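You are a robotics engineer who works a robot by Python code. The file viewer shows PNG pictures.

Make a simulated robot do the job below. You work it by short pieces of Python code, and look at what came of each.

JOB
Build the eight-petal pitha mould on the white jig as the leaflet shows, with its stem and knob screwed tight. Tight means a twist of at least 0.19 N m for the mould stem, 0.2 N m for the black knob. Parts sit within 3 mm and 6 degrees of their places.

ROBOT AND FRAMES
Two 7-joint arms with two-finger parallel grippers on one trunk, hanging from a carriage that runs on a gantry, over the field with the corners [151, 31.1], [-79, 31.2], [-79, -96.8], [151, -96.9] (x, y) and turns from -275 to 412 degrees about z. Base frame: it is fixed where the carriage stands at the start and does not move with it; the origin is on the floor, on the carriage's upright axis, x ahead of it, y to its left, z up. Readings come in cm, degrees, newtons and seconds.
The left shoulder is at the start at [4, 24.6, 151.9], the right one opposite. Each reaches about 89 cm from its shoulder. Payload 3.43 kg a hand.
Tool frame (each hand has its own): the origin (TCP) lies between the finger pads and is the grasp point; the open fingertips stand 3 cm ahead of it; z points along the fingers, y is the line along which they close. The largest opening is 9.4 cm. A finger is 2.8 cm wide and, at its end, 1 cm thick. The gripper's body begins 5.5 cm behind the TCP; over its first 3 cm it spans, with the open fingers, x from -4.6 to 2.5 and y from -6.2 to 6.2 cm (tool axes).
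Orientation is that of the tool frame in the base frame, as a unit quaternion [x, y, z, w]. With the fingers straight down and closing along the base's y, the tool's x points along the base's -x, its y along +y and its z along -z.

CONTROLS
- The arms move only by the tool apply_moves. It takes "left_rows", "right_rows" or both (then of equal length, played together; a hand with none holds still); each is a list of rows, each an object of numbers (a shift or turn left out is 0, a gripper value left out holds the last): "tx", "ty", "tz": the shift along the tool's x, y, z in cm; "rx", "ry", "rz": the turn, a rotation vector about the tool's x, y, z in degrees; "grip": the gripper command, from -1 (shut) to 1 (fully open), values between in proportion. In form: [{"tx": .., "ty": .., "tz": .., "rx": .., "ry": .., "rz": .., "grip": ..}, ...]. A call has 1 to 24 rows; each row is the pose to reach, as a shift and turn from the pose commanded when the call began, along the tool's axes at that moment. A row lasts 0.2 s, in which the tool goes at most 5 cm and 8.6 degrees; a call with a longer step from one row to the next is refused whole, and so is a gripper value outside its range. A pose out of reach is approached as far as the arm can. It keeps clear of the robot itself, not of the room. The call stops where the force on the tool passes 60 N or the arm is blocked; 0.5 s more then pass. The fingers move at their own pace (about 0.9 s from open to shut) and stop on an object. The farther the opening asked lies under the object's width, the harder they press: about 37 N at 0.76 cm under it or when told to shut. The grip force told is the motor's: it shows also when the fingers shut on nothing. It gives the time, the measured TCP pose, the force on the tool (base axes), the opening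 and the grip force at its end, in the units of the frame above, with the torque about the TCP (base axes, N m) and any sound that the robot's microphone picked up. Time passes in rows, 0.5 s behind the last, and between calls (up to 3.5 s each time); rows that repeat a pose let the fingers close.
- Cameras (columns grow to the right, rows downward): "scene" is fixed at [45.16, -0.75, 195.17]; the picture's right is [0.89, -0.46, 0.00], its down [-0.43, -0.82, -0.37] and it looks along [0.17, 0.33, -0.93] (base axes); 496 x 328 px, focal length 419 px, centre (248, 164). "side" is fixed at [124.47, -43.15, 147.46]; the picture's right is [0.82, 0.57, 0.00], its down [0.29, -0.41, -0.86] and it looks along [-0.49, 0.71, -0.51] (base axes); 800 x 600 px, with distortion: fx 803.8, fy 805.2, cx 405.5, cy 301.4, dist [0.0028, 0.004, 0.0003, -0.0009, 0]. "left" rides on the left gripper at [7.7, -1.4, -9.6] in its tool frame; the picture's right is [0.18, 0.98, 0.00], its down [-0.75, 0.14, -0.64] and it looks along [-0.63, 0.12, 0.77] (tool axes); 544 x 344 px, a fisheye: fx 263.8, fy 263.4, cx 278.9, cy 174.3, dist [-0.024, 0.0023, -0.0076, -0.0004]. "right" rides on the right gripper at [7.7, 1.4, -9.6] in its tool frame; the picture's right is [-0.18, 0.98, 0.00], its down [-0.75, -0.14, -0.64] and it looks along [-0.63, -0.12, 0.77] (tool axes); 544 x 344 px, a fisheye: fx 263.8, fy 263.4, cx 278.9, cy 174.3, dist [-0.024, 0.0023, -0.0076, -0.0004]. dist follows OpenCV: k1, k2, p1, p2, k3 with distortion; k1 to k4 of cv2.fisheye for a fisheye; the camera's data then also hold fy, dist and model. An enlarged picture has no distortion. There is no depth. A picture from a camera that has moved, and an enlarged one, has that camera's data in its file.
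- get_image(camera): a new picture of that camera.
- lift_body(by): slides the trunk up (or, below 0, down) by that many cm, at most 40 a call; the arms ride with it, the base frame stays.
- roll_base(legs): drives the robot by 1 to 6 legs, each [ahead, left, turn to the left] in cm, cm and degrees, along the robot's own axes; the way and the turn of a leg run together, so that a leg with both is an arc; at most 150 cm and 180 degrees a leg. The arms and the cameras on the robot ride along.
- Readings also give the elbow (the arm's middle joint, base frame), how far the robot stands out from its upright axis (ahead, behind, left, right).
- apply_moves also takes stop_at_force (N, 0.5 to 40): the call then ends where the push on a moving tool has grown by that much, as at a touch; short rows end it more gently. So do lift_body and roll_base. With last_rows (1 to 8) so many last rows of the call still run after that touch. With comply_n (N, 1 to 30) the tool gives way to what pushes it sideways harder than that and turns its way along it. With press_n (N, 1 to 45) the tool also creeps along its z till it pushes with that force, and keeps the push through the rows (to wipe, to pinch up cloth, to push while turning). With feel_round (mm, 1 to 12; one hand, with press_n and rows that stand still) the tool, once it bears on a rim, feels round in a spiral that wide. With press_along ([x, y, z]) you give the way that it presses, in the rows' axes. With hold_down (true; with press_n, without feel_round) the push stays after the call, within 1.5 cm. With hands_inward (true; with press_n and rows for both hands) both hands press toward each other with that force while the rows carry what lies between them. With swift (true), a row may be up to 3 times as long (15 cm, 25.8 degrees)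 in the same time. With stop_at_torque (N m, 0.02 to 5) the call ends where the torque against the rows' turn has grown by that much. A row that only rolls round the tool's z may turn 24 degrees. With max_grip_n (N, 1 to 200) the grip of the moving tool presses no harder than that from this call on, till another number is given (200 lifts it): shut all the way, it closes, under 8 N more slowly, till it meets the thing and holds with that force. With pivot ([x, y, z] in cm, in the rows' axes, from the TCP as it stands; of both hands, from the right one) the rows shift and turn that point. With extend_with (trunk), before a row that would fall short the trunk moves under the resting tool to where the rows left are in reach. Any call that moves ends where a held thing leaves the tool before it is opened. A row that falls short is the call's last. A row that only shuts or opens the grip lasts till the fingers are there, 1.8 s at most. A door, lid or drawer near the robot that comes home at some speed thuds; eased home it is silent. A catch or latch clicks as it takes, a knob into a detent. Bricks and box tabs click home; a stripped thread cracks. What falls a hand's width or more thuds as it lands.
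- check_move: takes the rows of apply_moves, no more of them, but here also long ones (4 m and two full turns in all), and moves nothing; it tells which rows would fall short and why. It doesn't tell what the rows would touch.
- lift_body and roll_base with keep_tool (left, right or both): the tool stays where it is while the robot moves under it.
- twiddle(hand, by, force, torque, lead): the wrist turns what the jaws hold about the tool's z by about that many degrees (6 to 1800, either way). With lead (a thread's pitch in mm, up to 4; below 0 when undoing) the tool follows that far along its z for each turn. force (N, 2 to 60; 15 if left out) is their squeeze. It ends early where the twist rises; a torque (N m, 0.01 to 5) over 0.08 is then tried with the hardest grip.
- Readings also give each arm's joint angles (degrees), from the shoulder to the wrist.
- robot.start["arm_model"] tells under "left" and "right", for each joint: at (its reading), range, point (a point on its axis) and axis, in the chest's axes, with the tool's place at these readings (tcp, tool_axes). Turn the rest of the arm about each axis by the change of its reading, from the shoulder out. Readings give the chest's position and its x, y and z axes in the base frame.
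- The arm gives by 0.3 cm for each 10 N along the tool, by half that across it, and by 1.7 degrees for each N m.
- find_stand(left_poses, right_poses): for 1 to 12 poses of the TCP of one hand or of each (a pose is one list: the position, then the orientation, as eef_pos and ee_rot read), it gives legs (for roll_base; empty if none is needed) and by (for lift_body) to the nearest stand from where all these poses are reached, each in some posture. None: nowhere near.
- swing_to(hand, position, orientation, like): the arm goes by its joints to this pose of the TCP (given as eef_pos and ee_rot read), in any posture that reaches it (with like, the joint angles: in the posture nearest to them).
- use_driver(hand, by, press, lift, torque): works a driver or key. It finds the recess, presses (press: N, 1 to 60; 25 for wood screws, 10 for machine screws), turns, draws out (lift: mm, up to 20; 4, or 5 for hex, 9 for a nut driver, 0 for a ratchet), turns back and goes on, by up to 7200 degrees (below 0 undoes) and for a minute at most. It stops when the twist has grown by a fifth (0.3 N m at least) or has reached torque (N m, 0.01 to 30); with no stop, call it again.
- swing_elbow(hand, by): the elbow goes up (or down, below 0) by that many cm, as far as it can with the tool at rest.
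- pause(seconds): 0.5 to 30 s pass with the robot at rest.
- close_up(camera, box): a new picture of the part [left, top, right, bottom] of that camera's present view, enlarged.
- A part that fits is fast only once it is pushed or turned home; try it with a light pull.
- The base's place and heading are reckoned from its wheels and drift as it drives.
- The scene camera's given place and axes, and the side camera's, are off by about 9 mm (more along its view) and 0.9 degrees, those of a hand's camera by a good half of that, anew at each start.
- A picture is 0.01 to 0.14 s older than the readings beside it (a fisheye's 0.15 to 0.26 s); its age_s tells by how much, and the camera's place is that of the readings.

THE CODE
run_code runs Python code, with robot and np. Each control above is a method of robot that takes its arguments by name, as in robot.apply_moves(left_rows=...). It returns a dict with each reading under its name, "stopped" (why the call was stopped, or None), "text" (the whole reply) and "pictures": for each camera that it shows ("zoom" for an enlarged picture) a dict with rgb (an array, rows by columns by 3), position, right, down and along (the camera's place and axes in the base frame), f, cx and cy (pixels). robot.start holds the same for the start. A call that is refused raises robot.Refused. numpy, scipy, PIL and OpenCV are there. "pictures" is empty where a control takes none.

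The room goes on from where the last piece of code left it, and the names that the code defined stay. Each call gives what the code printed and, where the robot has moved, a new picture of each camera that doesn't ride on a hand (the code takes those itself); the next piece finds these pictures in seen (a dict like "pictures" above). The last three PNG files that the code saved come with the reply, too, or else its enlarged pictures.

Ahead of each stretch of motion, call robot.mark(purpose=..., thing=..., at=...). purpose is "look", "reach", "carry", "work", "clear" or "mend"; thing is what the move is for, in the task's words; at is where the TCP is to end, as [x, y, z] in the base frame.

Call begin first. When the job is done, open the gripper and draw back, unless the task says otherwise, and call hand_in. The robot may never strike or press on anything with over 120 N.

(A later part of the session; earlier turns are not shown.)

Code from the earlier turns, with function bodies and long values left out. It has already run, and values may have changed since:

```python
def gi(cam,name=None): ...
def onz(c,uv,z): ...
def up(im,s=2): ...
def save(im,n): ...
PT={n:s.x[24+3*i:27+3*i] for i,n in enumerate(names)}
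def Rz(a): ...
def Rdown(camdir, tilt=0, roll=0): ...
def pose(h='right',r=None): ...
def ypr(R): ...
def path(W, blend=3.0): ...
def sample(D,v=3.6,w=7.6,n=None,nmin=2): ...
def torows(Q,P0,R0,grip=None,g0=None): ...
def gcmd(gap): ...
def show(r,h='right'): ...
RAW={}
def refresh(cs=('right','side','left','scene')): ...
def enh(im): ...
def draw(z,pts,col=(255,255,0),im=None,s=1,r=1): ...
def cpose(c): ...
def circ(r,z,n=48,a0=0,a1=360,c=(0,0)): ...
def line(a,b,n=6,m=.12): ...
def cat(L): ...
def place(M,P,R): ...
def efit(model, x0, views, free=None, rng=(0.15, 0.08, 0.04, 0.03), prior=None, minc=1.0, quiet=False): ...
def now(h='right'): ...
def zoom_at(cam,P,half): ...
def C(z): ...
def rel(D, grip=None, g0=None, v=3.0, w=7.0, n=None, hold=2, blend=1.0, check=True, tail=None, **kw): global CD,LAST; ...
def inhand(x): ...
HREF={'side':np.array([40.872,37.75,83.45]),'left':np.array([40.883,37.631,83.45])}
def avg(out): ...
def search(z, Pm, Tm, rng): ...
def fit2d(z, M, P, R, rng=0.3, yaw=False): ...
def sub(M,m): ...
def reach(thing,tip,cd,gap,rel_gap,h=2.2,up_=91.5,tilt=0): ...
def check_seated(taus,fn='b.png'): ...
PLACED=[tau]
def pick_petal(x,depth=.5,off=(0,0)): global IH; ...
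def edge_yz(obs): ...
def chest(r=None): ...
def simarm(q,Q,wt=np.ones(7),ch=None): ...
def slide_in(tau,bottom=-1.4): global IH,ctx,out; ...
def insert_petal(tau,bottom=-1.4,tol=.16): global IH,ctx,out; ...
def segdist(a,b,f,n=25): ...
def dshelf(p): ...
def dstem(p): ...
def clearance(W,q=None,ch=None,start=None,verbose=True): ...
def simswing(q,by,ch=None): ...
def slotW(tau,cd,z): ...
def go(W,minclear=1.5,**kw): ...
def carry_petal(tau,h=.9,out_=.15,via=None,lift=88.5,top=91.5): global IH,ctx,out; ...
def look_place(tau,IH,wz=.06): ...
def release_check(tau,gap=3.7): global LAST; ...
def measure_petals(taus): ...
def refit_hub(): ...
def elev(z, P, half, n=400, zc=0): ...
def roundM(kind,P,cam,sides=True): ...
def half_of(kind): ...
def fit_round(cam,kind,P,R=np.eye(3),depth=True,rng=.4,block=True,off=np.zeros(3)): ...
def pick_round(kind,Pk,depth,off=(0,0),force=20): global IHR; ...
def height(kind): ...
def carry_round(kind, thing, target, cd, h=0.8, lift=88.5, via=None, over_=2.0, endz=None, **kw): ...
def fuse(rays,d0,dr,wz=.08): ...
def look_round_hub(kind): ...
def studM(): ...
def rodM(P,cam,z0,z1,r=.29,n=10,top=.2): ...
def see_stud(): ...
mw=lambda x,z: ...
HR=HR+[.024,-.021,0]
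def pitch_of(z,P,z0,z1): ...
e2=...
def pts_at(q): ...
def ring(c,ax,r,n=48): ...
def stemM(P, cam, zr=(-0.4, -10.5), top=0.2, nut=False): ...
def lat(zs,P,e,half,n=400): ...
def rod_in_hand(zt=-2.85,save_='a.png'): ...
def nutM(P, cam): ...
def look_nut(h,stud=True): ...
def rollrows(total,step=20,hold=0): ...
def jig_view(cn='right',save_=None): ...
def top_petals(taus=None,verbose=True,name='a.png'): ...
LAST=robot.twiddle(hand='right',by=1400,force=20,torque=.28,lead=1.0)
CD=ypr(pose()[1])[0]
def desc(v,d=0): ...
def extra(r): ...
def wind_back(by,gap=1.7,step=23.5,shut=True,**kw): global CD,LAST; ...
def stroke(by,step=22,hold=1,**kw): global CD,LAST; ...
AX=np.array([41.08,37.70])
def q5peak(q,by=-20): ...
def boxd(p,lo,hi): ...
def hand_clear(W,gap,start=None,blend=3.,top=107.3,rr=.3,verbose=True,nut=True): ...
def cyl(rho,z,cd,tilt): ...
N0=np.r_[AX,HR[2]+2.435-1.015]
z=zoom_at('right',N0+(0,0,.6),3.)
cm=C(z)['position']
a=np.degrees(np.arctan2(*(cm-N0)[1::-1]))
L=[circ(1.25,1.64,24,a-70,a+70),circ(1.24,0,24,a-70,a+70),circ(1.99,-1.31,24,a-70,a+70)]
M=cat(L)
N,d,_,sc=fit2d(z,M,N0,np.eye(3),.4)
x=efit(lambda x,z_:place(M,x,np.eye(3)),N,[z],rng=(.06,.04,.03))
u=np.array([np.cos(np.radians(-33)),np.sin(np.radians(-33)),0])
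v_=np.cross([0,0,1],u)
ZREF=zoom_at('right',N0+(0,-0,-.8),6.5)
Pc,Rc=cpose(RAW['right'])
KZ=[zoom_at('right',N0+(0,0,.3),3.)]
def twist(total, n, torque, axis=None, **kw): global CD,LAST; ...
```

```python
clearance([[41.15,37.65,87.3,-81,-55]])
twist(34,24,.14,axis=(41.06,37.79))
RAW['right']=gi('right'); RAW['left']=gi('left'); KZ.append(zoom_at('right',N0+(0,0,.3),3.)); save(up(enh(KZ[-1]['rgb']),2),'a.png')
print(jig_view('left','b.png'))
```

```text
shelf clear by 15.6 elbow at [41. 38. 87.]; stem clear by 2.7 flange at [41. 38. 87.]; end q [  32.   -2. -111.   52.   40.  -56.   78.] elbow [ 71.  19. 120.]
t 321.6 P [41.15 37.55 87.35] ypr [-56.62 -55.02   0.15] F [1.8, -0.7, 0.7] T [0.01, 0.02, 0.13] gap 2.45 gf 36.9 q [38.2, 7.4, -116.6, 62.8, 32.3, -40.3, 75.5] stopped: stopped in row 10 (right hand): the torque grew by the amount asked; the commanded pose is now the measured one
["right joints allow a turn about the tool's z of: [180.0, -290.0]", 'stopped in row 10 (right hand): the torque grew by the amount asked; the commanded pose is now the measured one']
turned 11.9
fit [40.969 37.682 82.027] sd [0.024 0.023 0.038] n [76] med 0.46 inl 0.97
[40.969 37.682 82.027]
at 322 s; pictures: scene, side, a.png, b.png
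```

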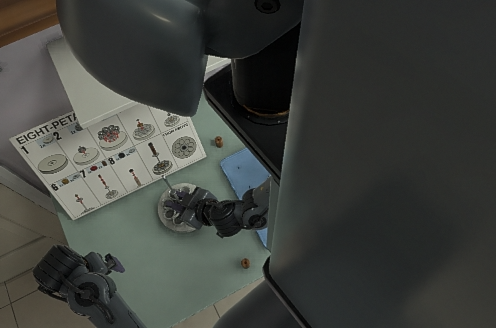

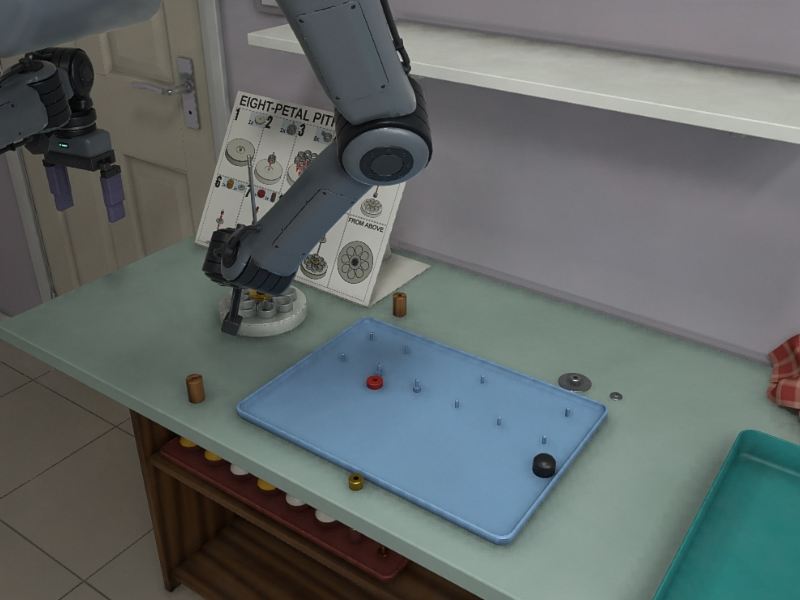

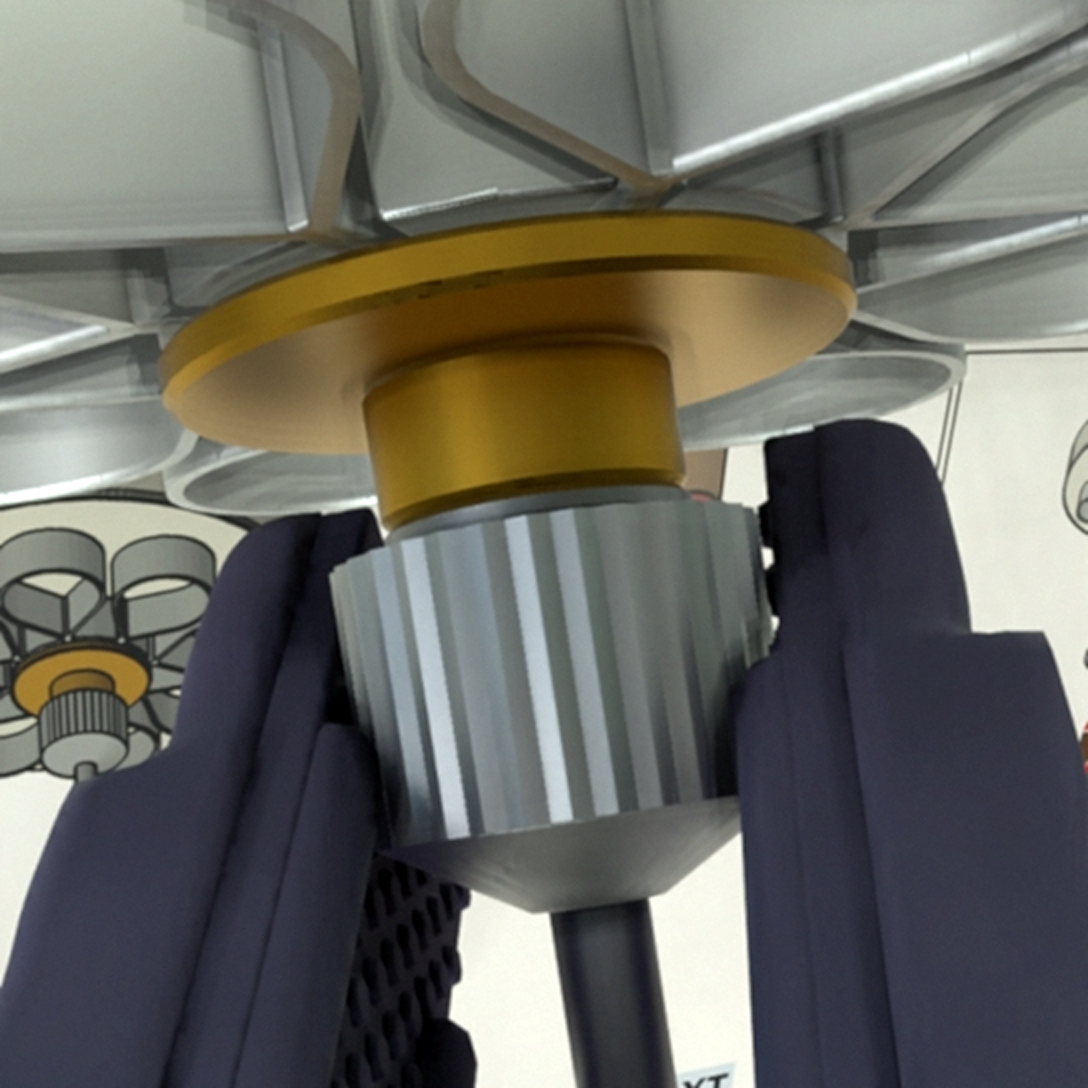

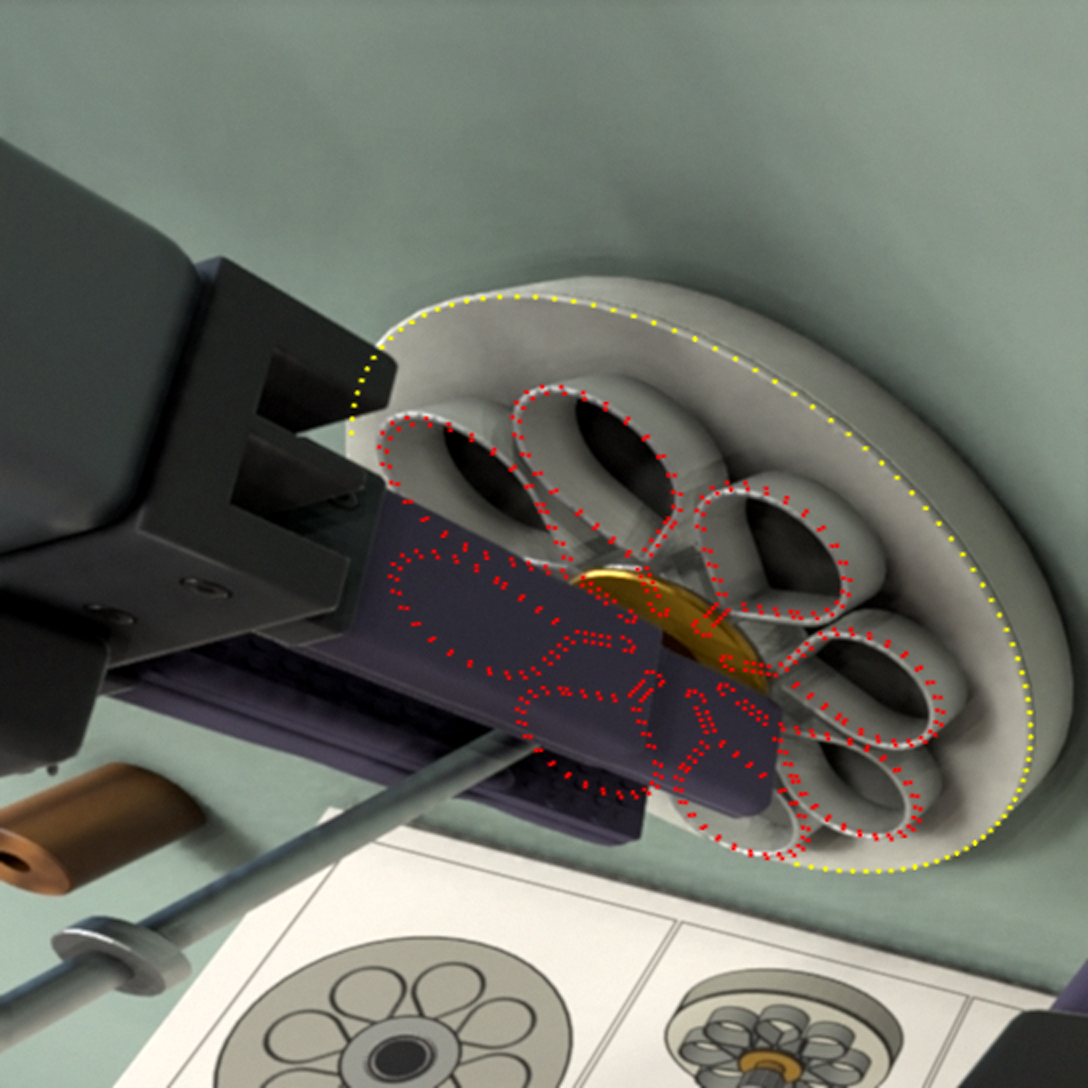

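```python
LAST=robot.pause(seconds=.6); show(LAST); T0=LAST['right_wrist_torque'][2]
twist(14,20,round(.30-max(T0,0),2),axis=(41.06,37.79))
RAW['right']=gi('right'); RAW['left']=gi('left'); KZ.append(zoom_at('right',N0+(0,0,.3),3.)); save(up(enh(KZ[-1]['rgb']),2),'a.png')
print(jig_view('left','b.png'))
```

```text
t 322.2 P [41.15 37.55 87.35] ypr [-56.43 -54.95   0.13] F [2.1, 0.1, 1.0] T [0.03, -0.01, 0.09] gap 2.45 gf 37.0 q [38.2, 7.4, -116.6, 62.8, 32.3, -40.2, 75.5] stopped: None
t 324.6 P [41.   37.47 87.5 ] ypr [-59.35 -54.9    0.41] F [2.7, 0.8, -0.3] T [0.0, -0.05, 0.14] gap 2.45 gf 36.8 q [37.1, 6.4, -115.7, 61.9, 33.4, -42.6, 75.2] stopped: stopped in row 6 (right hand): the torque grew by the amount asked; the commanded pose is now the measured one
["right joints allow a turn about the tool's z of: [170.0, -290.0]", 'stopped in row 6 (right hand): the torque grew by the amount asked; the commanded pose is now the measured one']
turned 2.9
fit [40.926 37.687 82.024] sd [0.026 0.026 0.041] n [76] med 0.51 inl 0.93
[40.926 37.687 82.024]
at 325 s; pictures: scene, side, a.png, b.png
```

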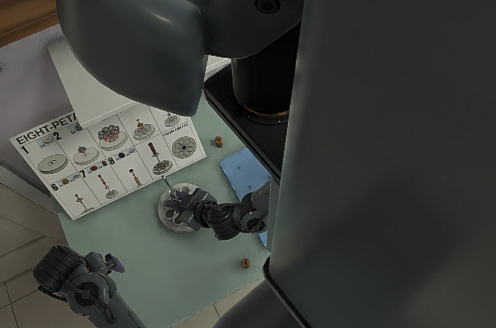

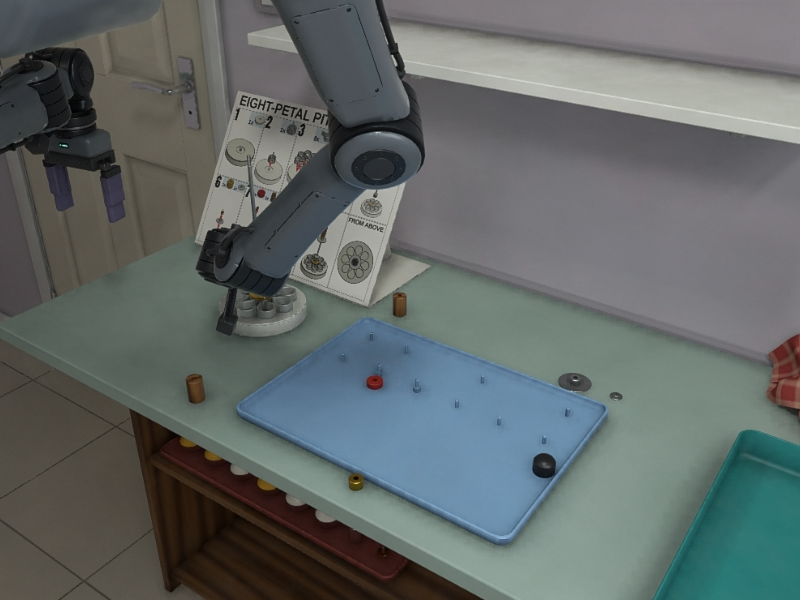

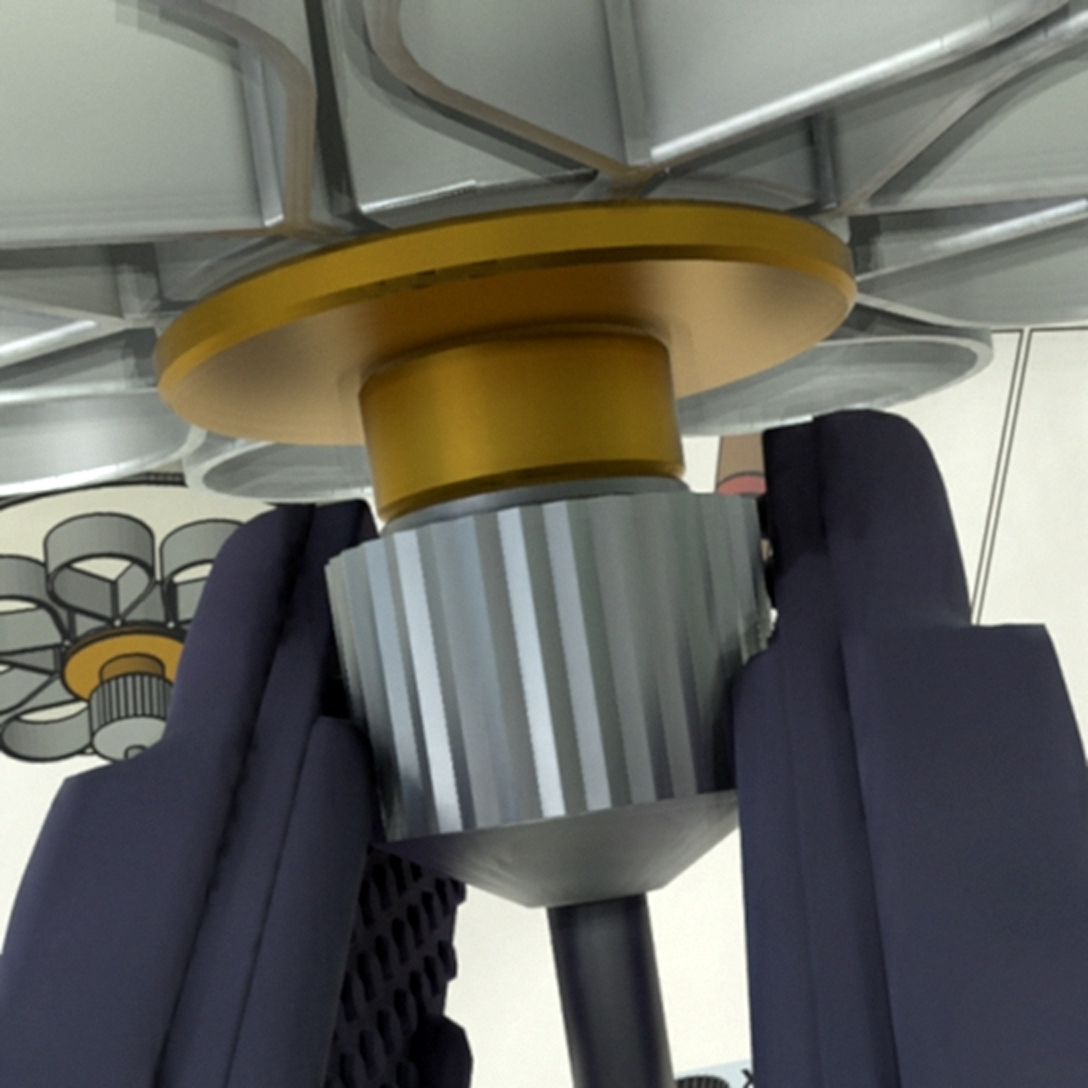

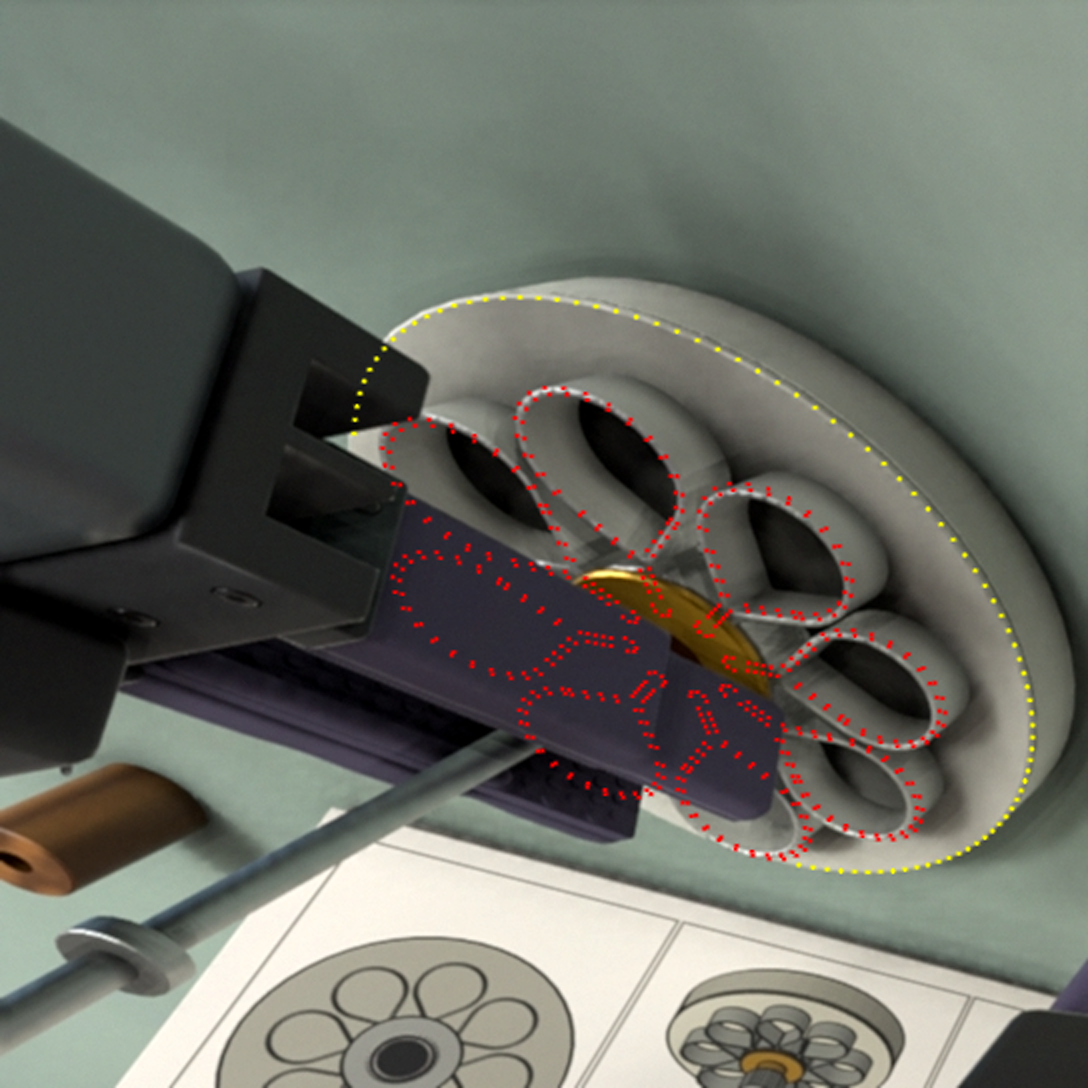

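```python
def nut_side():
    RAW['right']=gi('right'); Pc,Rc=cpose(RAW['right']); N0=np.r_[Pc[:2],Pc[2]-2.25]; z=zoom_at('right',N0+(0,0,-.2),3.); cm=C(z)['position']; a=np.degrees(np.arctan2(*(cm-N0)[1::-1]))
    L=[circ(1.25,1.64,16,a-50,a+50),circ(1.24,0,24,a-70,a+70),circ(1.99,-1.31,30,a-70,a+70)]
    for s_ in(1,-1):
        L.append(line(Rz(a+s_*84.5)@[1.25,0,.05],Rz(a+s_*84.5)@[1.25,0,.5],6)); L.append(line(Rz(a+s_*88.7)@[.3,0,2.2],Rz(a+s_*88.7)@[.3,0,2.8],8))
    M=cat(L); N=fit2d(z,M,N0,np.eye(3),.4)[0]; N=efit(lambda x,z_:place(M,x,np.eye(3)),N,[z],rng=(.06,.04,.03)); return N,a
def teethM(a,yaw,w=.162,ro=2.0,span=48):
    L=[]
    for k in range(8):
        b=yaw+45*k
        if abs((b+22.5-a+180)%360-180)<span+10:
            p=Rz(b)@[np.sqrt(ro**2-w*w),w,0]; c=Rz(b+22.5)@[ro,0,0]; d=Rz(b+45)@[np.sqrt(ro**2-w*w),-w,0]
            L+=[line(p,c,4,.15),line(c,d,4,.15),line(p,p-[0,0,.45],6,.1),line(d,d-[0,0,.45],6,.1)]
    return cat(L)
N,a=nut_side(); H=N-[0,0,1.42]; z=zoom_at('right',H+Rz(a)@[1.6,0,-.1],1.9); ims=[]
for yw in(45,47.5,50):
    ims.append(draw(e2(z),teethM(a,yw)[0]+H,r=.9))
save(np.hstack(ims),'a.png'); print(N,a)
# petals from the left camera and the side camera
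m=measure_petals([9,54,99,144,189,234][:0]+[t for t in PLACED if round(t) in(189,234,144)])
```

```text
fit [41.141 37.554 85.042] sd [0.011 0.027 0.006] n [65] med 0.45 inl 0.91
[41.141 37.554 85.042] -67.52436180898718
slot 189 ring off (inward, lateral) [-0.01  0.29] yaw -0.4 score 1.8
slot 234 ring off (inward, lateral) [0.13 0.23] yaw -3.4 score 1.65
slot 144 ring off (inward, lateral) [0.04 0.16] yaw -3.1 score 1.4
at 325 s; pictures: a.png, b.png
```

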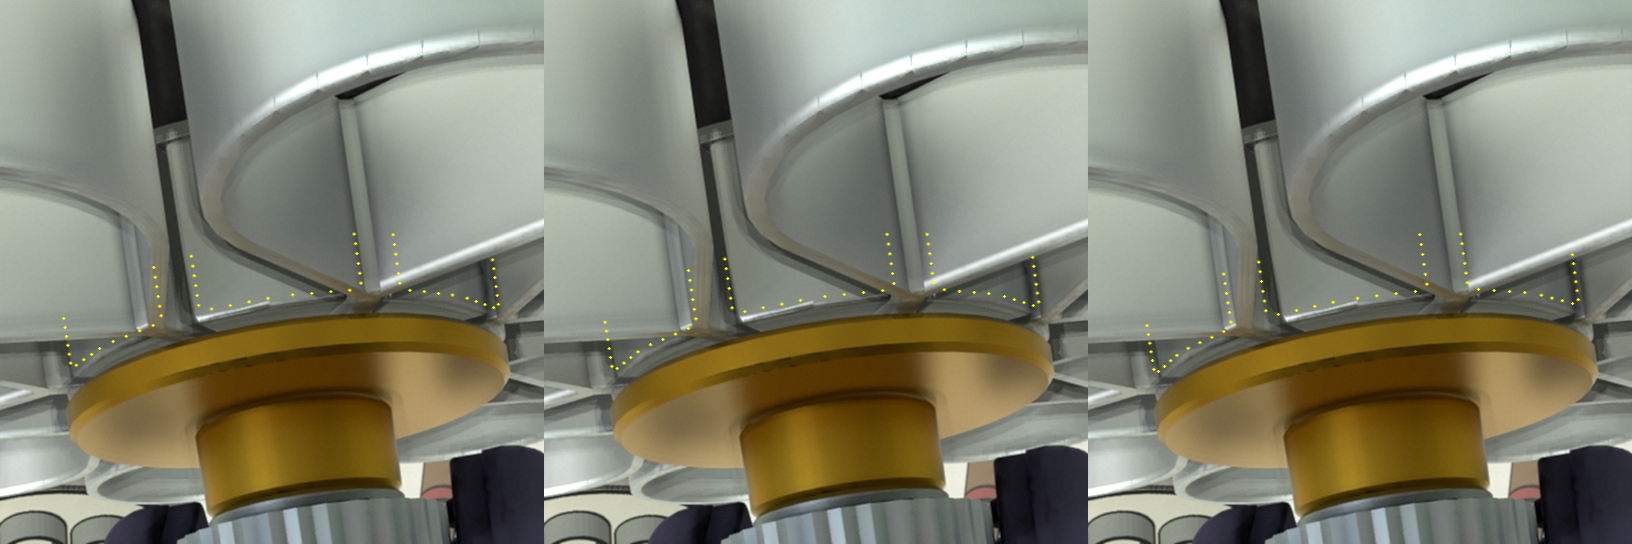

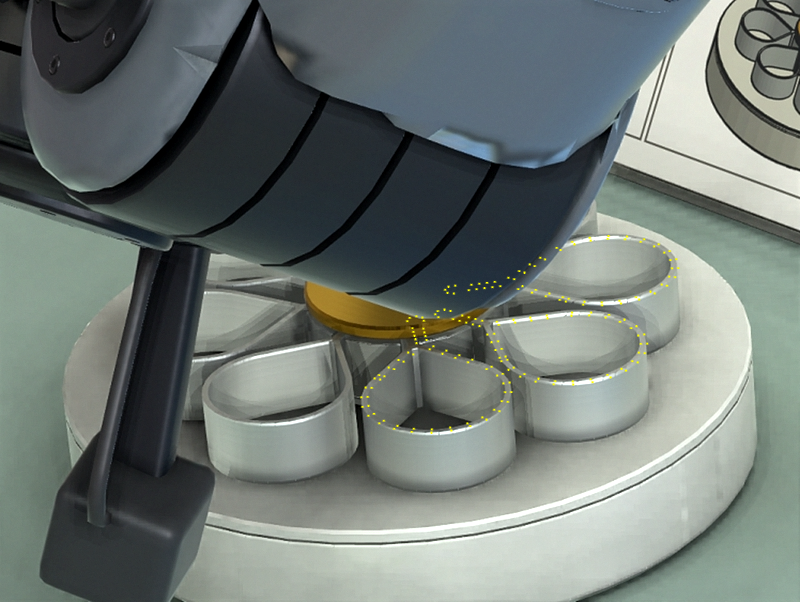

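```python
robot.mark(purpose='work',thing='hub back to the middle of its play on the jig',at=[41.1,37.6,87.4])
twist(-6.2,7,.24,axis=(41.1,37.6))
N,a=nut_side(); H=N-[0,0,1.42]; z=zoom_at('right',H+Rz(a)@[1.6,0,-.1],1.9); ims=[]
for yw in(51.5,53.5,55.5):
    ims.append(draw(e2(z),teethM(a,yw)[0]+H,r=.9))
save(np.hstack(ims),'a.png'); print(N,a)
m=measure_petals([t for t in PLACED if round(t) in(189,234,144,99)])
RAW['left']=gi('left'); print(jig_view('left','c.png'))
```

```text
t 326.1 P [41.02 37.51 87.5 ] ypr [-53.59 -55.08   0.22] F [-0.2, 0.3, 0.5] T [0.02, 0.09, -0.02] gap 2.45 gf 36.4 q [38.7, 8.4, -116.8, 63.5, 31.6, -37.6, 74.4] stopped: None
["right joints allow a turn about the tool's z of: [180.0, -280.0]"]
turned -5.8
fit [40.902 37.799 85.065] sd [0.018 0.032 0.007] n [63] med 0.39 inl 0.87
[40.902 37.799 85.065] -61.68831502866066
slot 99 ring off (inward, lateral) [0.05 0.12] yaw 0.1 score 1.45
slot 189 ring off (inward, lateral) [0.08 0.16] yaw -3.0 score 1.94
slot 234 ring off (inward, lateral) [0.12 0.14] yaw 0.8 score 0.88
slot 144 ring off (inward, lateral) [0.06 0.09] yaw -0.4 score 1.47
fit [40.972 37.668 82.012] sd [0.024 0.022 0.035] n [78] med 0.48 inl 0.99
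[40.972 37.668 82.012]
at 326 s; pictures: scene, side, a.png, b.png, c.png
```

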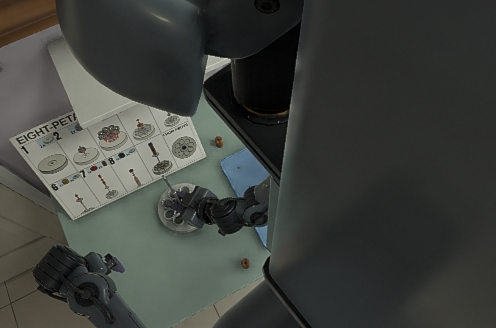

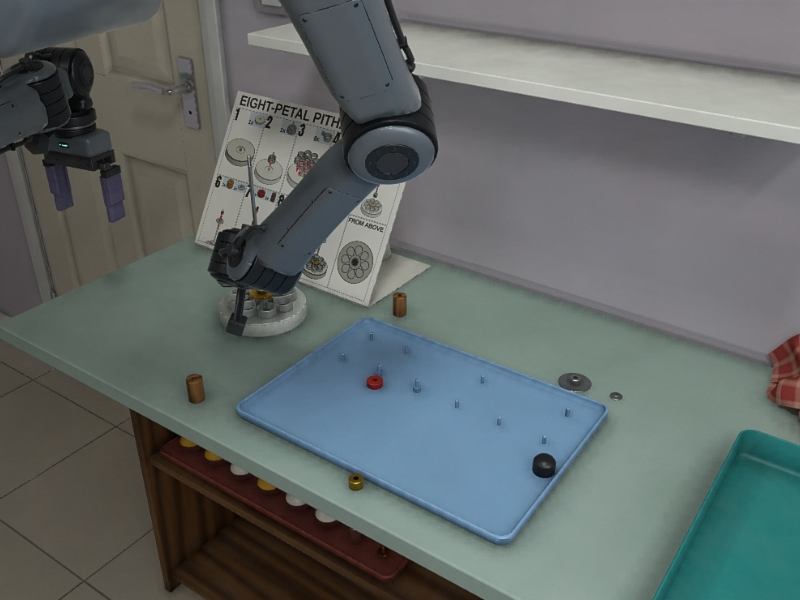

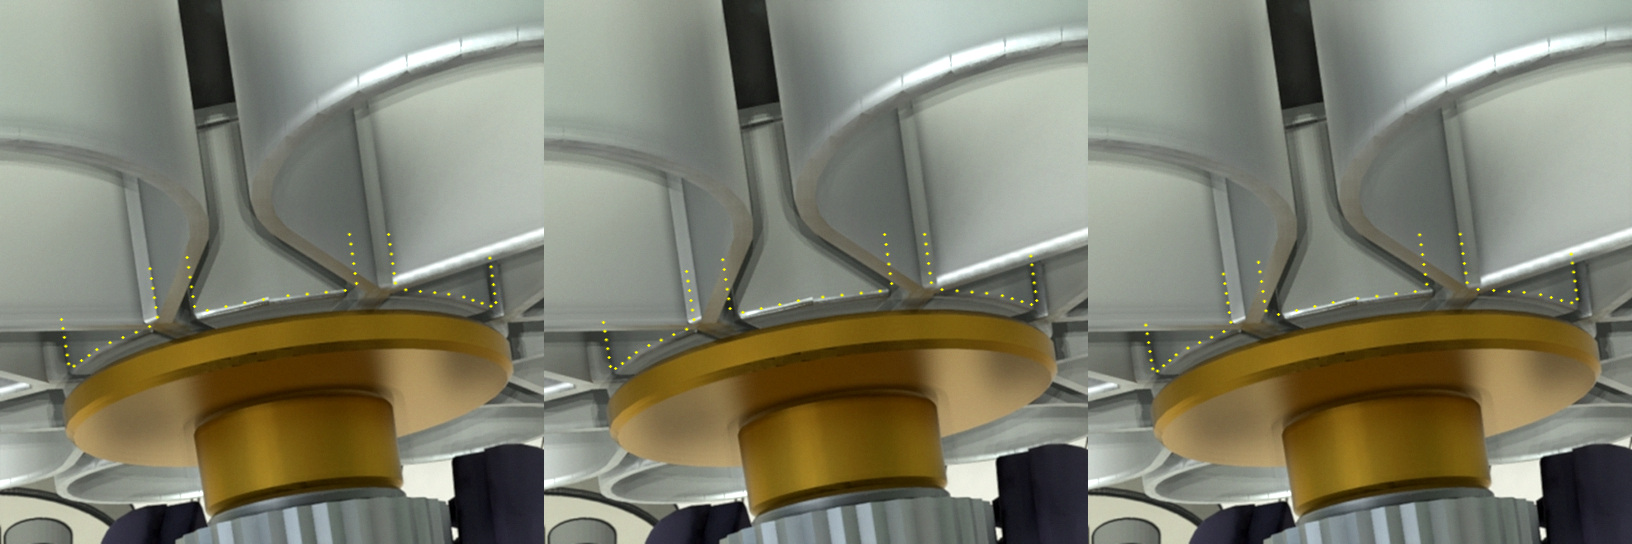

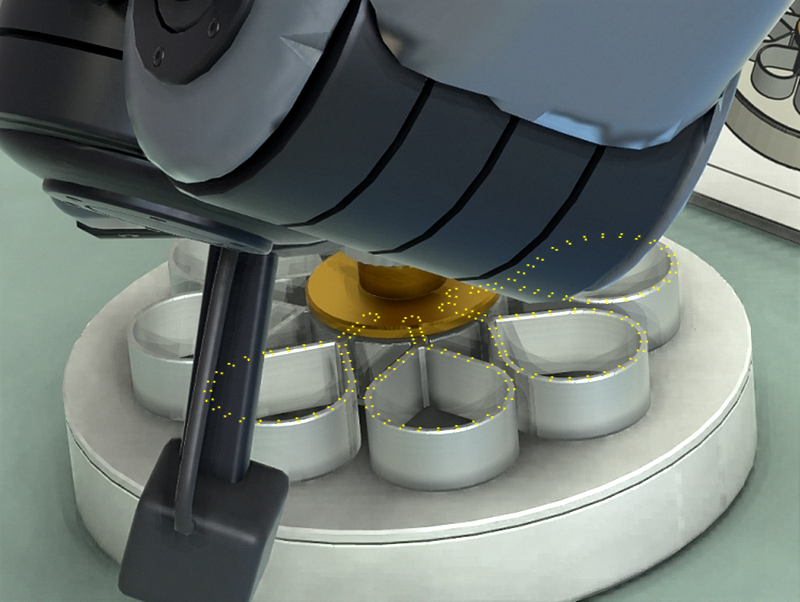

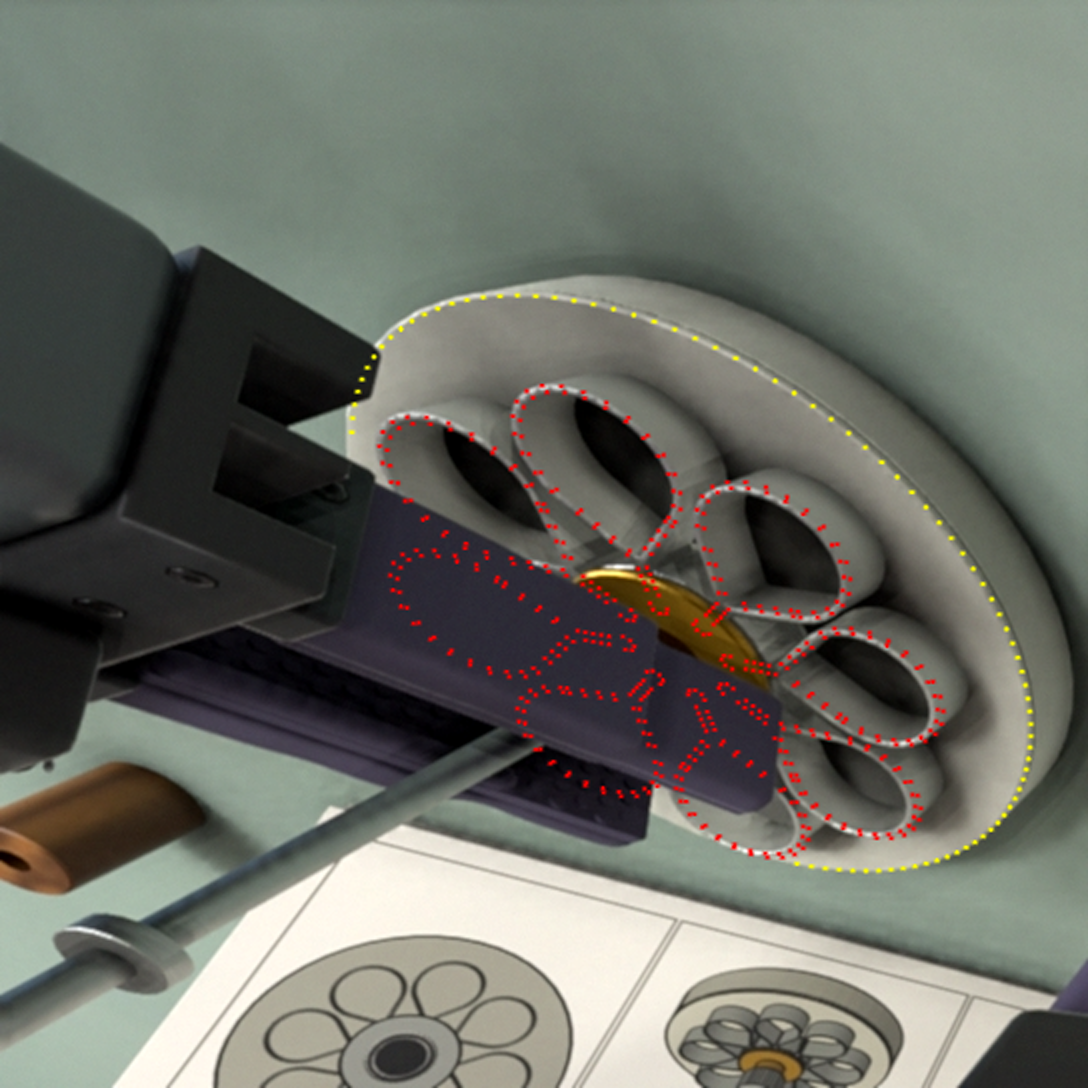

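```python
STEM_ON_TRAY=None
G=PT['guard']+[0.05,0,.1]
W=[cyl(3.6,89.9,-54,-55),cyl(12,92.5,-52,-38),[72,38,91,-80,0],[G[0]-1.5,G[1]-1.5,88,-90,0],[G[0],G[1],G[2]+4.0,-90,0]]
hand_clear(W,4.0); q1=clearance(W); print(pts_at(q1)[3:].tolist())
P,R=now(); y=ypr(R); D=path([np.r_[P,y]]+[list(a)+[0] for a in W],3.); Q=sample(D,3.8,7.6); print(len(Q))
S=np.array([s_[0] for s_ in simarm(LAST['right_joint angles'],Q)]); print(S.round(0))
print(robot.check_move(right_rows=torows(Q,P,Rdown(*y)))['text'])
STEM_ON_TRAY=False
W2=[[G[0],G[1],87,-90],[80,36,93,-90],[52,33,112.5,-90],[AX[0]+.8,AX[1]-.3,113,-90],[*AX,111.3,-90]]
q2=clearance(W2,q=q1,start=np.r_[G[:2],83,-90,0,0]); print(pts_at(q2)[3:].tolist())
D=path([np.r_[G[:2],83,-90,0,0]]+[list(a)+[0,0] for a in W2],3.); Q=sample(D,4.,7.6); print(len(Q)); print(np.array([s_[0] for s_ in simarm(q1,Q)]).round(0))
```

```text
fingerA (np.float64(0.8), [42.0, 36.0, 89.0, -54.0, -55.0]) lowest z 81.8
  fingerB (np.float64(0.65), [41.0, 38.0, 87.0, -54.0, -55.0]) lowest z 81.8
  body (np.float64(1.51), [41.0, 38.0, 87.0, -54.0, -55.0]) lowest z 88.4
  back (np.float64(3.67), [41.0, 38.0, 87.0, -54.0, -55.0]) lowest z 88.9
  cam (np.float64(7.87), [41.0, 38.0, 87.0, -54.0, -55.0]) lowest z 83.4
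  wrist (np.float64(8.22), [41.0, 38.0, 87.0, -54.0, -55.0]) lowest z 91.0
shelf clear by -1.2 j5 at [86. 46. 89.]; stem clear by 2.7 flange at [41. 38. 87.]; end q [ 41.  36. -63.  34. -54. -15.  84.] elbow [ 92.  26. 128.]
[[91.8, 26.4, 128.1], [93.0, 49.4, 111.4], [91.0, 49.6, 103.9], [91.0, 49.6, 98.4]]
19
[[  39.   10. -117.   68.   33.  -40.   73.]
 [  40.   14. -119.   76.   36.  -44.   70.]
 [  42.   19. -118.   87.   31.  -49.   69.]
 [  42.   25. -114.   96.   21.  -54.   71.]
 [  39.   31. -105.  101.    6.  -57.   77.]
 [  35.   35.  -95.  102.   -9.  -57.   85.]
 [  32.   38.  -84.  102.  -25.  -57.   93.]
 [  29.   39.  -75.  100.  -40.  -54.  102.]
 [  28.   40.  -68.   97.  -52.  -50.  109.]
 [  29.   40.  -64.   92.  -61.  -45.  114.]
 [  31.   41.  -62.   87.  -66.  -40.  115.]
 [  31.   43.  -60.   82.  -66.  -36.  113.]
 [  32.   44.  -60.   78.  -64.  -33.  109.]
 [  33.   45.  -59.   72.  -62.  -30.  105.]
 [  34.   45.  -59.   66.  -61.  -26.  101.]
 [  36.   44.  -59.   58.  -60.  -23.   96.]
 [  38.   41.  -60.   47.  -57.  -20.   90.]
 [  40.   38.  -61.   37.  -55.  -17.   85.]
 [  41.   36.  -62.   33.  -54.  -15.   83.]]
every row is in reach
shelf clear by -1.2 j5 at [88. 46. 89.]; stem clear by 8.3 flange at [ 41.  38. 111.]; end q [ 76.   0. -91.  76. -84. -14. 172.] elbow [ 69.  35. 141.]
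[[69.2, 35.1, 140.7], [41.2, 39.5, 137.9], [40.8, 37.7, 130.4], [40.7, 37.7, 124.9]]
20
[[ 41.  35. -64.  31. -54. -14.  83.]
 [ 39.  42. -61.  46. -57. -19.  90.]
 [ 34.  47. -59.  61. -60. -23.  99.]
 [ 31.  50. -58.  73. -61. -27. 106.]
 [ 28.  52. -57.  82. -63. -30. 113.]
 [ 26.  53. -57.  91. -65. -33. 120.]
 [ 26.  52. -57.  97. -70. -36. 127.]
 [ 29.  49. -57. 100. -76. -38. 135.]
 [ 32.  45. -57. 102. -83. -39. 143.]
 [ 38.  42. -62. 105. -84. -38. 153.]
 [ 46.  40. -70. 107. -84. -34. 162.]
 [ 56.  36. -79. 108. -84. -29. 170.]
 [ 63.  31. -85. 109. -84. -25. 172.]
 [ 69.  26. -89. 109. -84. -21. 172.]
 [ 73.  20. -90. 107. -84. -17. 172.]
 [ 76.  15. -91. 101. -84. -15. 172.]
 [ 77.   9. -91.  92. -84. -14. 172.]
 [ 77.   4. -91.  83. -84. -13. 172.]
 [ 77.   1. -91.  78. -84. -13. 172.]
 [ 76.   0. -91.  76. -84. -14. 172.]]
at 326 s; pictures: scene, side
```

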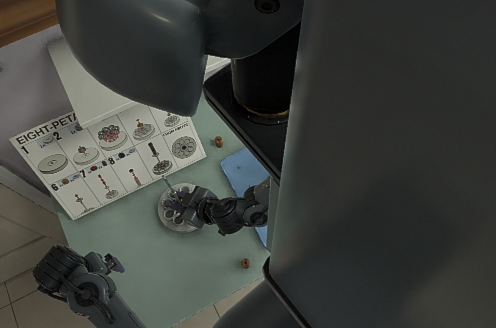

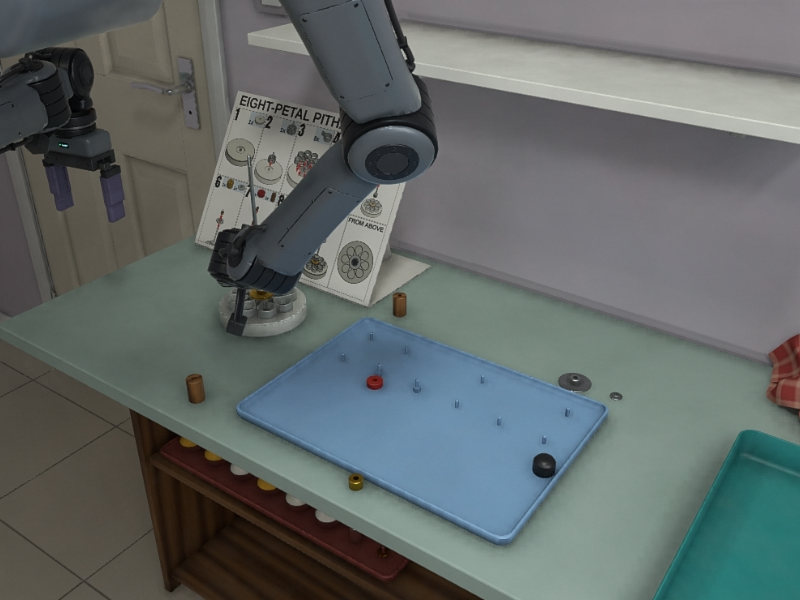

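```python
cs=C(zoom_at('side',HR,5)); SC=cs['position']; full=C(dict(RAW['side'],cam='side')) 
print([onz(full,uv,119.4).round(1) for uv in((417,77),(738,133))])
def sight(q,T):
    p=pts_at(q); d=(T-SC)/np.linalg.norm(T-SC); f=lambda x:np.linalg.norm(np.cross(x-SC,d))
    return round(min(segdist(a,b,f,20)-r for a,b,r in[(p[1],p[3],6.5),(p[3],p[4],5),(p[3],p[3],7)]),1)
TOP=np.r_[AX,107.25]
for lab,sw in(('out',0),('down',-10)):
  for cdp,cdr in((0,0),(-30,0),(-90,-90),(-90,-135),(-90,0)):
    q0=np.array(LAST['right_joint angles']); st=None
    Wa=[cyl(3.6,89.9,-54,-55),cyl(11,92,-52,-42)]; qa=clearance(Wa,verbose=False)
    if sw: qa,dz,why=q5peak(qa,sw)
    STEM_ON_TRAY=False
    W=[[70,36,89,(cdp-52)/2,-10],[G[0]-1,41.5,85.8,cdp,0],[G[0],G[1],G[2]+3.9,cdp,0]]
    print(lab,cdp,cdr,end=' | '); q1=clearance(W,q=qa,start=np.r_[Wa[-1],0])
    W2=[[G[0],G[1],85,cdp],[G[0]-2,40,86.5,cdp],[55,36,112,cdr],[AX[0]+.8,AX[1]-.3,113,cdr],[*AX,111.3,cdr]]
    print('      ',end=''); q2=clearance(W2,q=q1,start=np.r_[G[:2],83,cdp,0,0]); print('       sight',sight(q2,TOP))
```

```text
[array([ 62.4,  50. , 119.4]), array([105.5,  51.1, 119.4])]
out 0 0 | shelf clear by -0.2 forearm at [91. 49. 85.]; stem clear by 12.4 flange at [48. 29. 92.]; end q [  59.   37. -121.   44.  -36.   12.   32.] elbow [ 92.  30. 133.]
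      shelf clear by -0.2 forearm at [91. 49. 85.]; stem clear by 8.3 flange at [ 41.  38. 111.]; end q [  83.   -0. -102.   79.  -77.   -4.   90.] elbow [ 69.  36. 145.]
       sight 16.5
out -30 0 | shelf clear by -0.2 forearm at [91. 49. 85.]; stem clear by 12.4 flange at [48. 29. 92.]; end q [  55.   38. -109.   42.  -42.    8.   54.] elbow [ 92.  29. 132.]
      shelf clear by -0.2 forearm at [91. 49. 85.]; stem clear by 8.3 flange at [ 41.  38. 111.]; end q [ 80.   0. -97.  78. -81.  -8.  88.] elbow [ 69.  36. 143.]
       sight 16.5
out -90 -90 | shelf clear by 0.1 forearm at [91. 49. 85.]; stem clear by 12.4 flange at [48. 29. 92.]; end q [ 45.  37. -79.  36. -52.  -6.  94.] elbow [ 92.  27. 129.]
      shelf clear by 0.2 forearm at [91. 49. 85.]; stem clear by 8.3 flange at [ 41.  38. 111.]; end q [ 76.   0. -91.  76. -84. -14. 172.] elbow [ 69.  35. 141.]
       sight 16.5
out -90 -135 | shelf clear by 0.1 forearm at [91. 49. 85.]; stem clear by 12.4 flange at [48. 29. 92.]; end q [ 45.  37. -79.  36. -52.  -6.  94.] elbow [ 92.  27. 129.]
      shelf clear by -0.5 j6 at [ 45.  37. 113.]; stem clear by 8.3 flange at [ 41.  38. 111.]; end q [  16.  -21.  -21.   88.  -33. -115.  113.] elbow [ 63.  12. 120.]
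       sight -3.6
out -90 0 | shelf clear by 0.1 forearm at [91. 49. 85.]; stem clear by 12.4 flange at [48. 29. 92.]; end q [ 45.  37. -79.  36. -52.  -6.  94.] elbow [ 92.  27. 129.]
      shelf clear by 0.2 forearm at [91. 49. 85.]; stem clear by 8.3 flange at [ 41.  38. 111.]; end q [ 79.   0. -96.  78. -82.  -9.  88.] elbow [ 69.  35. 143.]
       sight 16.5
down 0 0 | shelf clear by 3.3 forearm at [91. 49. 85.]; stem clear by 12.4 flange at [48. 29. 92.]; end q [ 30.  32. -26.  35. -54. -38. -28.] elbow [ 91.  23. 125.]
      shelf clear by -0.2 j5 at [74. 38. 98.]; stem clear by 8.3 flange at [ 41.  38. 111.]; end q [ 79.   0. -96.  78. -82.  -9.  88.] elbow [ 69.  35. 143.]
       sight 16.5
down -30 0 | shelf clear by 4.7 j5 at [91. 49. 85.]; stem clear by 12.4 flange at [48. 29. 92.]; end q [ 25.  29. -11.  37. -50. -49.  -9.] elbow [ 91.  22. 123.]
      shelf clear by -0.7 j5 at [74. 38. 98.]; stem clear by 8.3 flange at [ 41.  38. 111.]; end q [ 79.   0. -96.  78. -82.  -9.  88.] elbow [ 69.  35. 143.]
       sight 16.5
down -90 -90 | shelf clear by 8.0 j5 at [91. 49. 85.]; stem clear by 12.4 flange at [48. 29. 92.]; end q [ 18.  15.  18.  48. -23. -69.  10.] elbow [ 85.  18. 119.]
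      shelf clear by 4.7 j6 at [ 71.  38. 100.]; stem clear by 8.3 flange at [ 41.  38. 111.]; end q [  18.  -15.  -31.   90.   -9. -113.   53.] elbow [ 66.  14. 119.]
       sight -6.7
down -90 -135 | shelf clear by 8.0 j5 at [91. 49. 85.]; stem clear by 12.4 flange at [48. 29. 92.]; end q [ 18.  15.  18.  48. -23. -69.  10.] elbow [ 85.  18. 119.]
      shelf clear by 4.3 body at [ 41.  38. 111.]; stem clear by 8.3 flange at [ 41.  38. 111.]; end q [  19.  -14.  -34.   90.   -1. -113.   93.] elbow [ 66.  14. 119.]
       sight -6.3
down -90 0 | shelf clear by 8.0 j5 at [91. 49. 85.]; stem clear by 12.4 flange at [48. 29. 92.]; end q [ 18.  15.  18.  48. -23. -69.  10.] elbow [ 85.  18. 119.]
      shelf clear by 3.3 body at [ 41.  38. 111.]; stem clear by 8.3 flange at [ 41.  38. 111.]; end q [  17.  -17.  -28.   90.  -16. -113.  -33.] elbow [ 65.  13. 119.]
       sight -5.8
at 326 s; pictures: 1390_zoom.png
```

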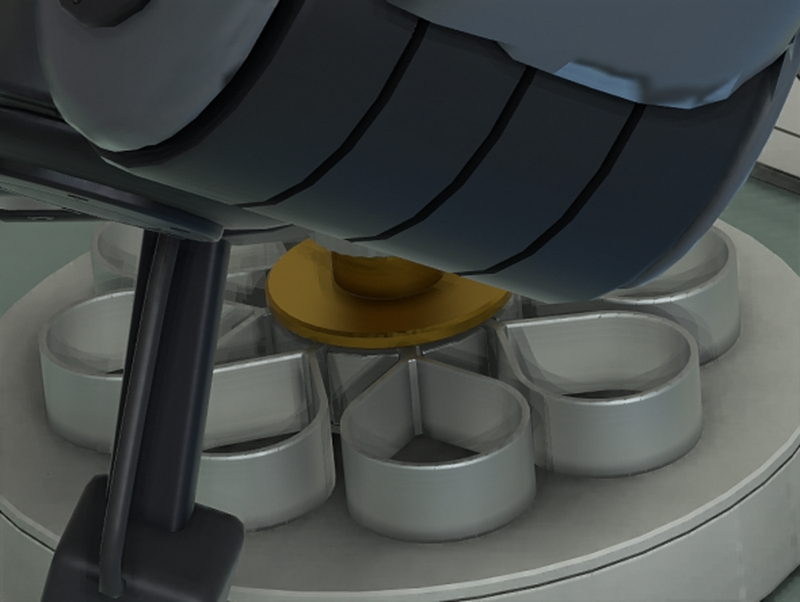

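```python
STEM_ON_TRAY=False
Wa=[cyl(3.6,89.9,-54,-55),cyl(11,92,-52,-42)]
robot.mark(purpose='clear',thing='mould stem',at=[float(a) for a in Wa[-1][:3]])
r=go(Wa,pre=gcmd(3.8),grip=gcmd(3.8),v=3.,hold=0)
if r is not None:
    robot.mark(purpose='reach',thing='steel guard disc',at=[float(G[0]),float(G[1]),83.1])
    LAST=robot.swing_elbow(hand='right',by=-10); show(LAST); print(LAST['right_elbow'],LAST['chest position'])
    W=[[70,36,90,-42,-10],[G[0]-1.5,45,87,-30,0],[G[0],G[1],G[2]+3.9,-30,0]]
    q1=clearance(W)
    r=go(W,grip=gcmd(3.2),minclear=2.,blend=2.5)
    if r is not None:
        refresh(); Pk,d,z,im,sc=fit_round('right','guard',G); Pc,Rc=cpose(RAW['right']); print(Pk,Pc,sc); save(up(im,2),'a.png')
        m=measure_petals(PLACED)
```

```text
forecast clear [15.3  2.7] q [  42.   24. -116.   96.   25.  -53.   69.]
t 328.5 P [47.92 28.84 92.18] ypr [-51.64 -42.01   0.13] F [-0.2, 0.3, 0.7] T [0.02, 0.0, 0.01] gap 3.84 gf 0.1 q [42.3, 24.4, -116.8, 96.6, 24.7, -53.4, 69.5] stopped: None
elbow [85.85, 25.72, 124.39] ["right joints allow a turn about the tool's z of: [190.0, -290.0]"]
t 330.6 P [47.96 28.93 92.12] ypr [-51.68 -42.06   0.23] F [0.9, 0.2, -0.3] T [-0.01, 0.04, -0.02] gap 3.84 gf 0.1 q [-7.6, 16.8, -54.1, 96.6, 20.5, -38.9, 10.5] stopped: None
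[86.1, 1.91, 116.24] [54.7, -5.12, 149.16]
shelf clear by 3.4 j5 at [90. 46. 86.]; stem clear by 12.6 flange at [48. 29. 92.]; end q [ 28.  31. -20.  35. -52. -42.  -3.] elbow [ 91.  23. 124.]
forecast clear [ 3.4 12.6] q [ 28.  31. -20.  35. -52. -42.  -3.]
t 334.6 P [90.91 49.61 84.81] ypr [-30.27   0.31  -0.27] F [-0.2, -0.1, 0.3] T [-0.03, 0.0, 0.0] gap 3.24 gf 0.1 q [28.5, 30.0, -18.8, 34.3, -51.9, -43.5, -4.0] stopped: None
elbow [90.85, 22.8, 124.64] ["right joints allow a turn about the tool's z of: [360.0, -250.0]"]
fit [90.945 49.599 80.55 ] sd [0.007 0.007 0.016] n [103] med 0.58 inl 0.87
[90.945 49.599 80.55 ] [91.    49.599 84.545] 1.941149535264063
slot -81 ring off (inward, lateral) [0.1  0.12] yaw 1.0 score 1.56
slot 9 ring off (inward, lateral) [0.16 0.02] yaw 0.3 score 1.82
slot 99 ring off (inward, lateral) [-0.03  0.06] yaw -1.0 score 1.98
slot 189 ring off (inward, lateral) [0.01 0.22] yaw -2.4 score 2.25
slot -36 ring off (inward, lateral) [0.07 0.06] yaw -2.2 score 0.43
slot 54 ring off (inward, lateral) [0.08 0.01] yaw 2.9 score 1.8
slot 234 ring off (inward, lateral) [0.12 0.15] yaw -0.8 score 1.84
slot 144 ring off (inward, lateral) [0.07 0.08] yaw 0.2 score 1.27
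at 335 s; pictures: scene, side, a.png, b.png
```

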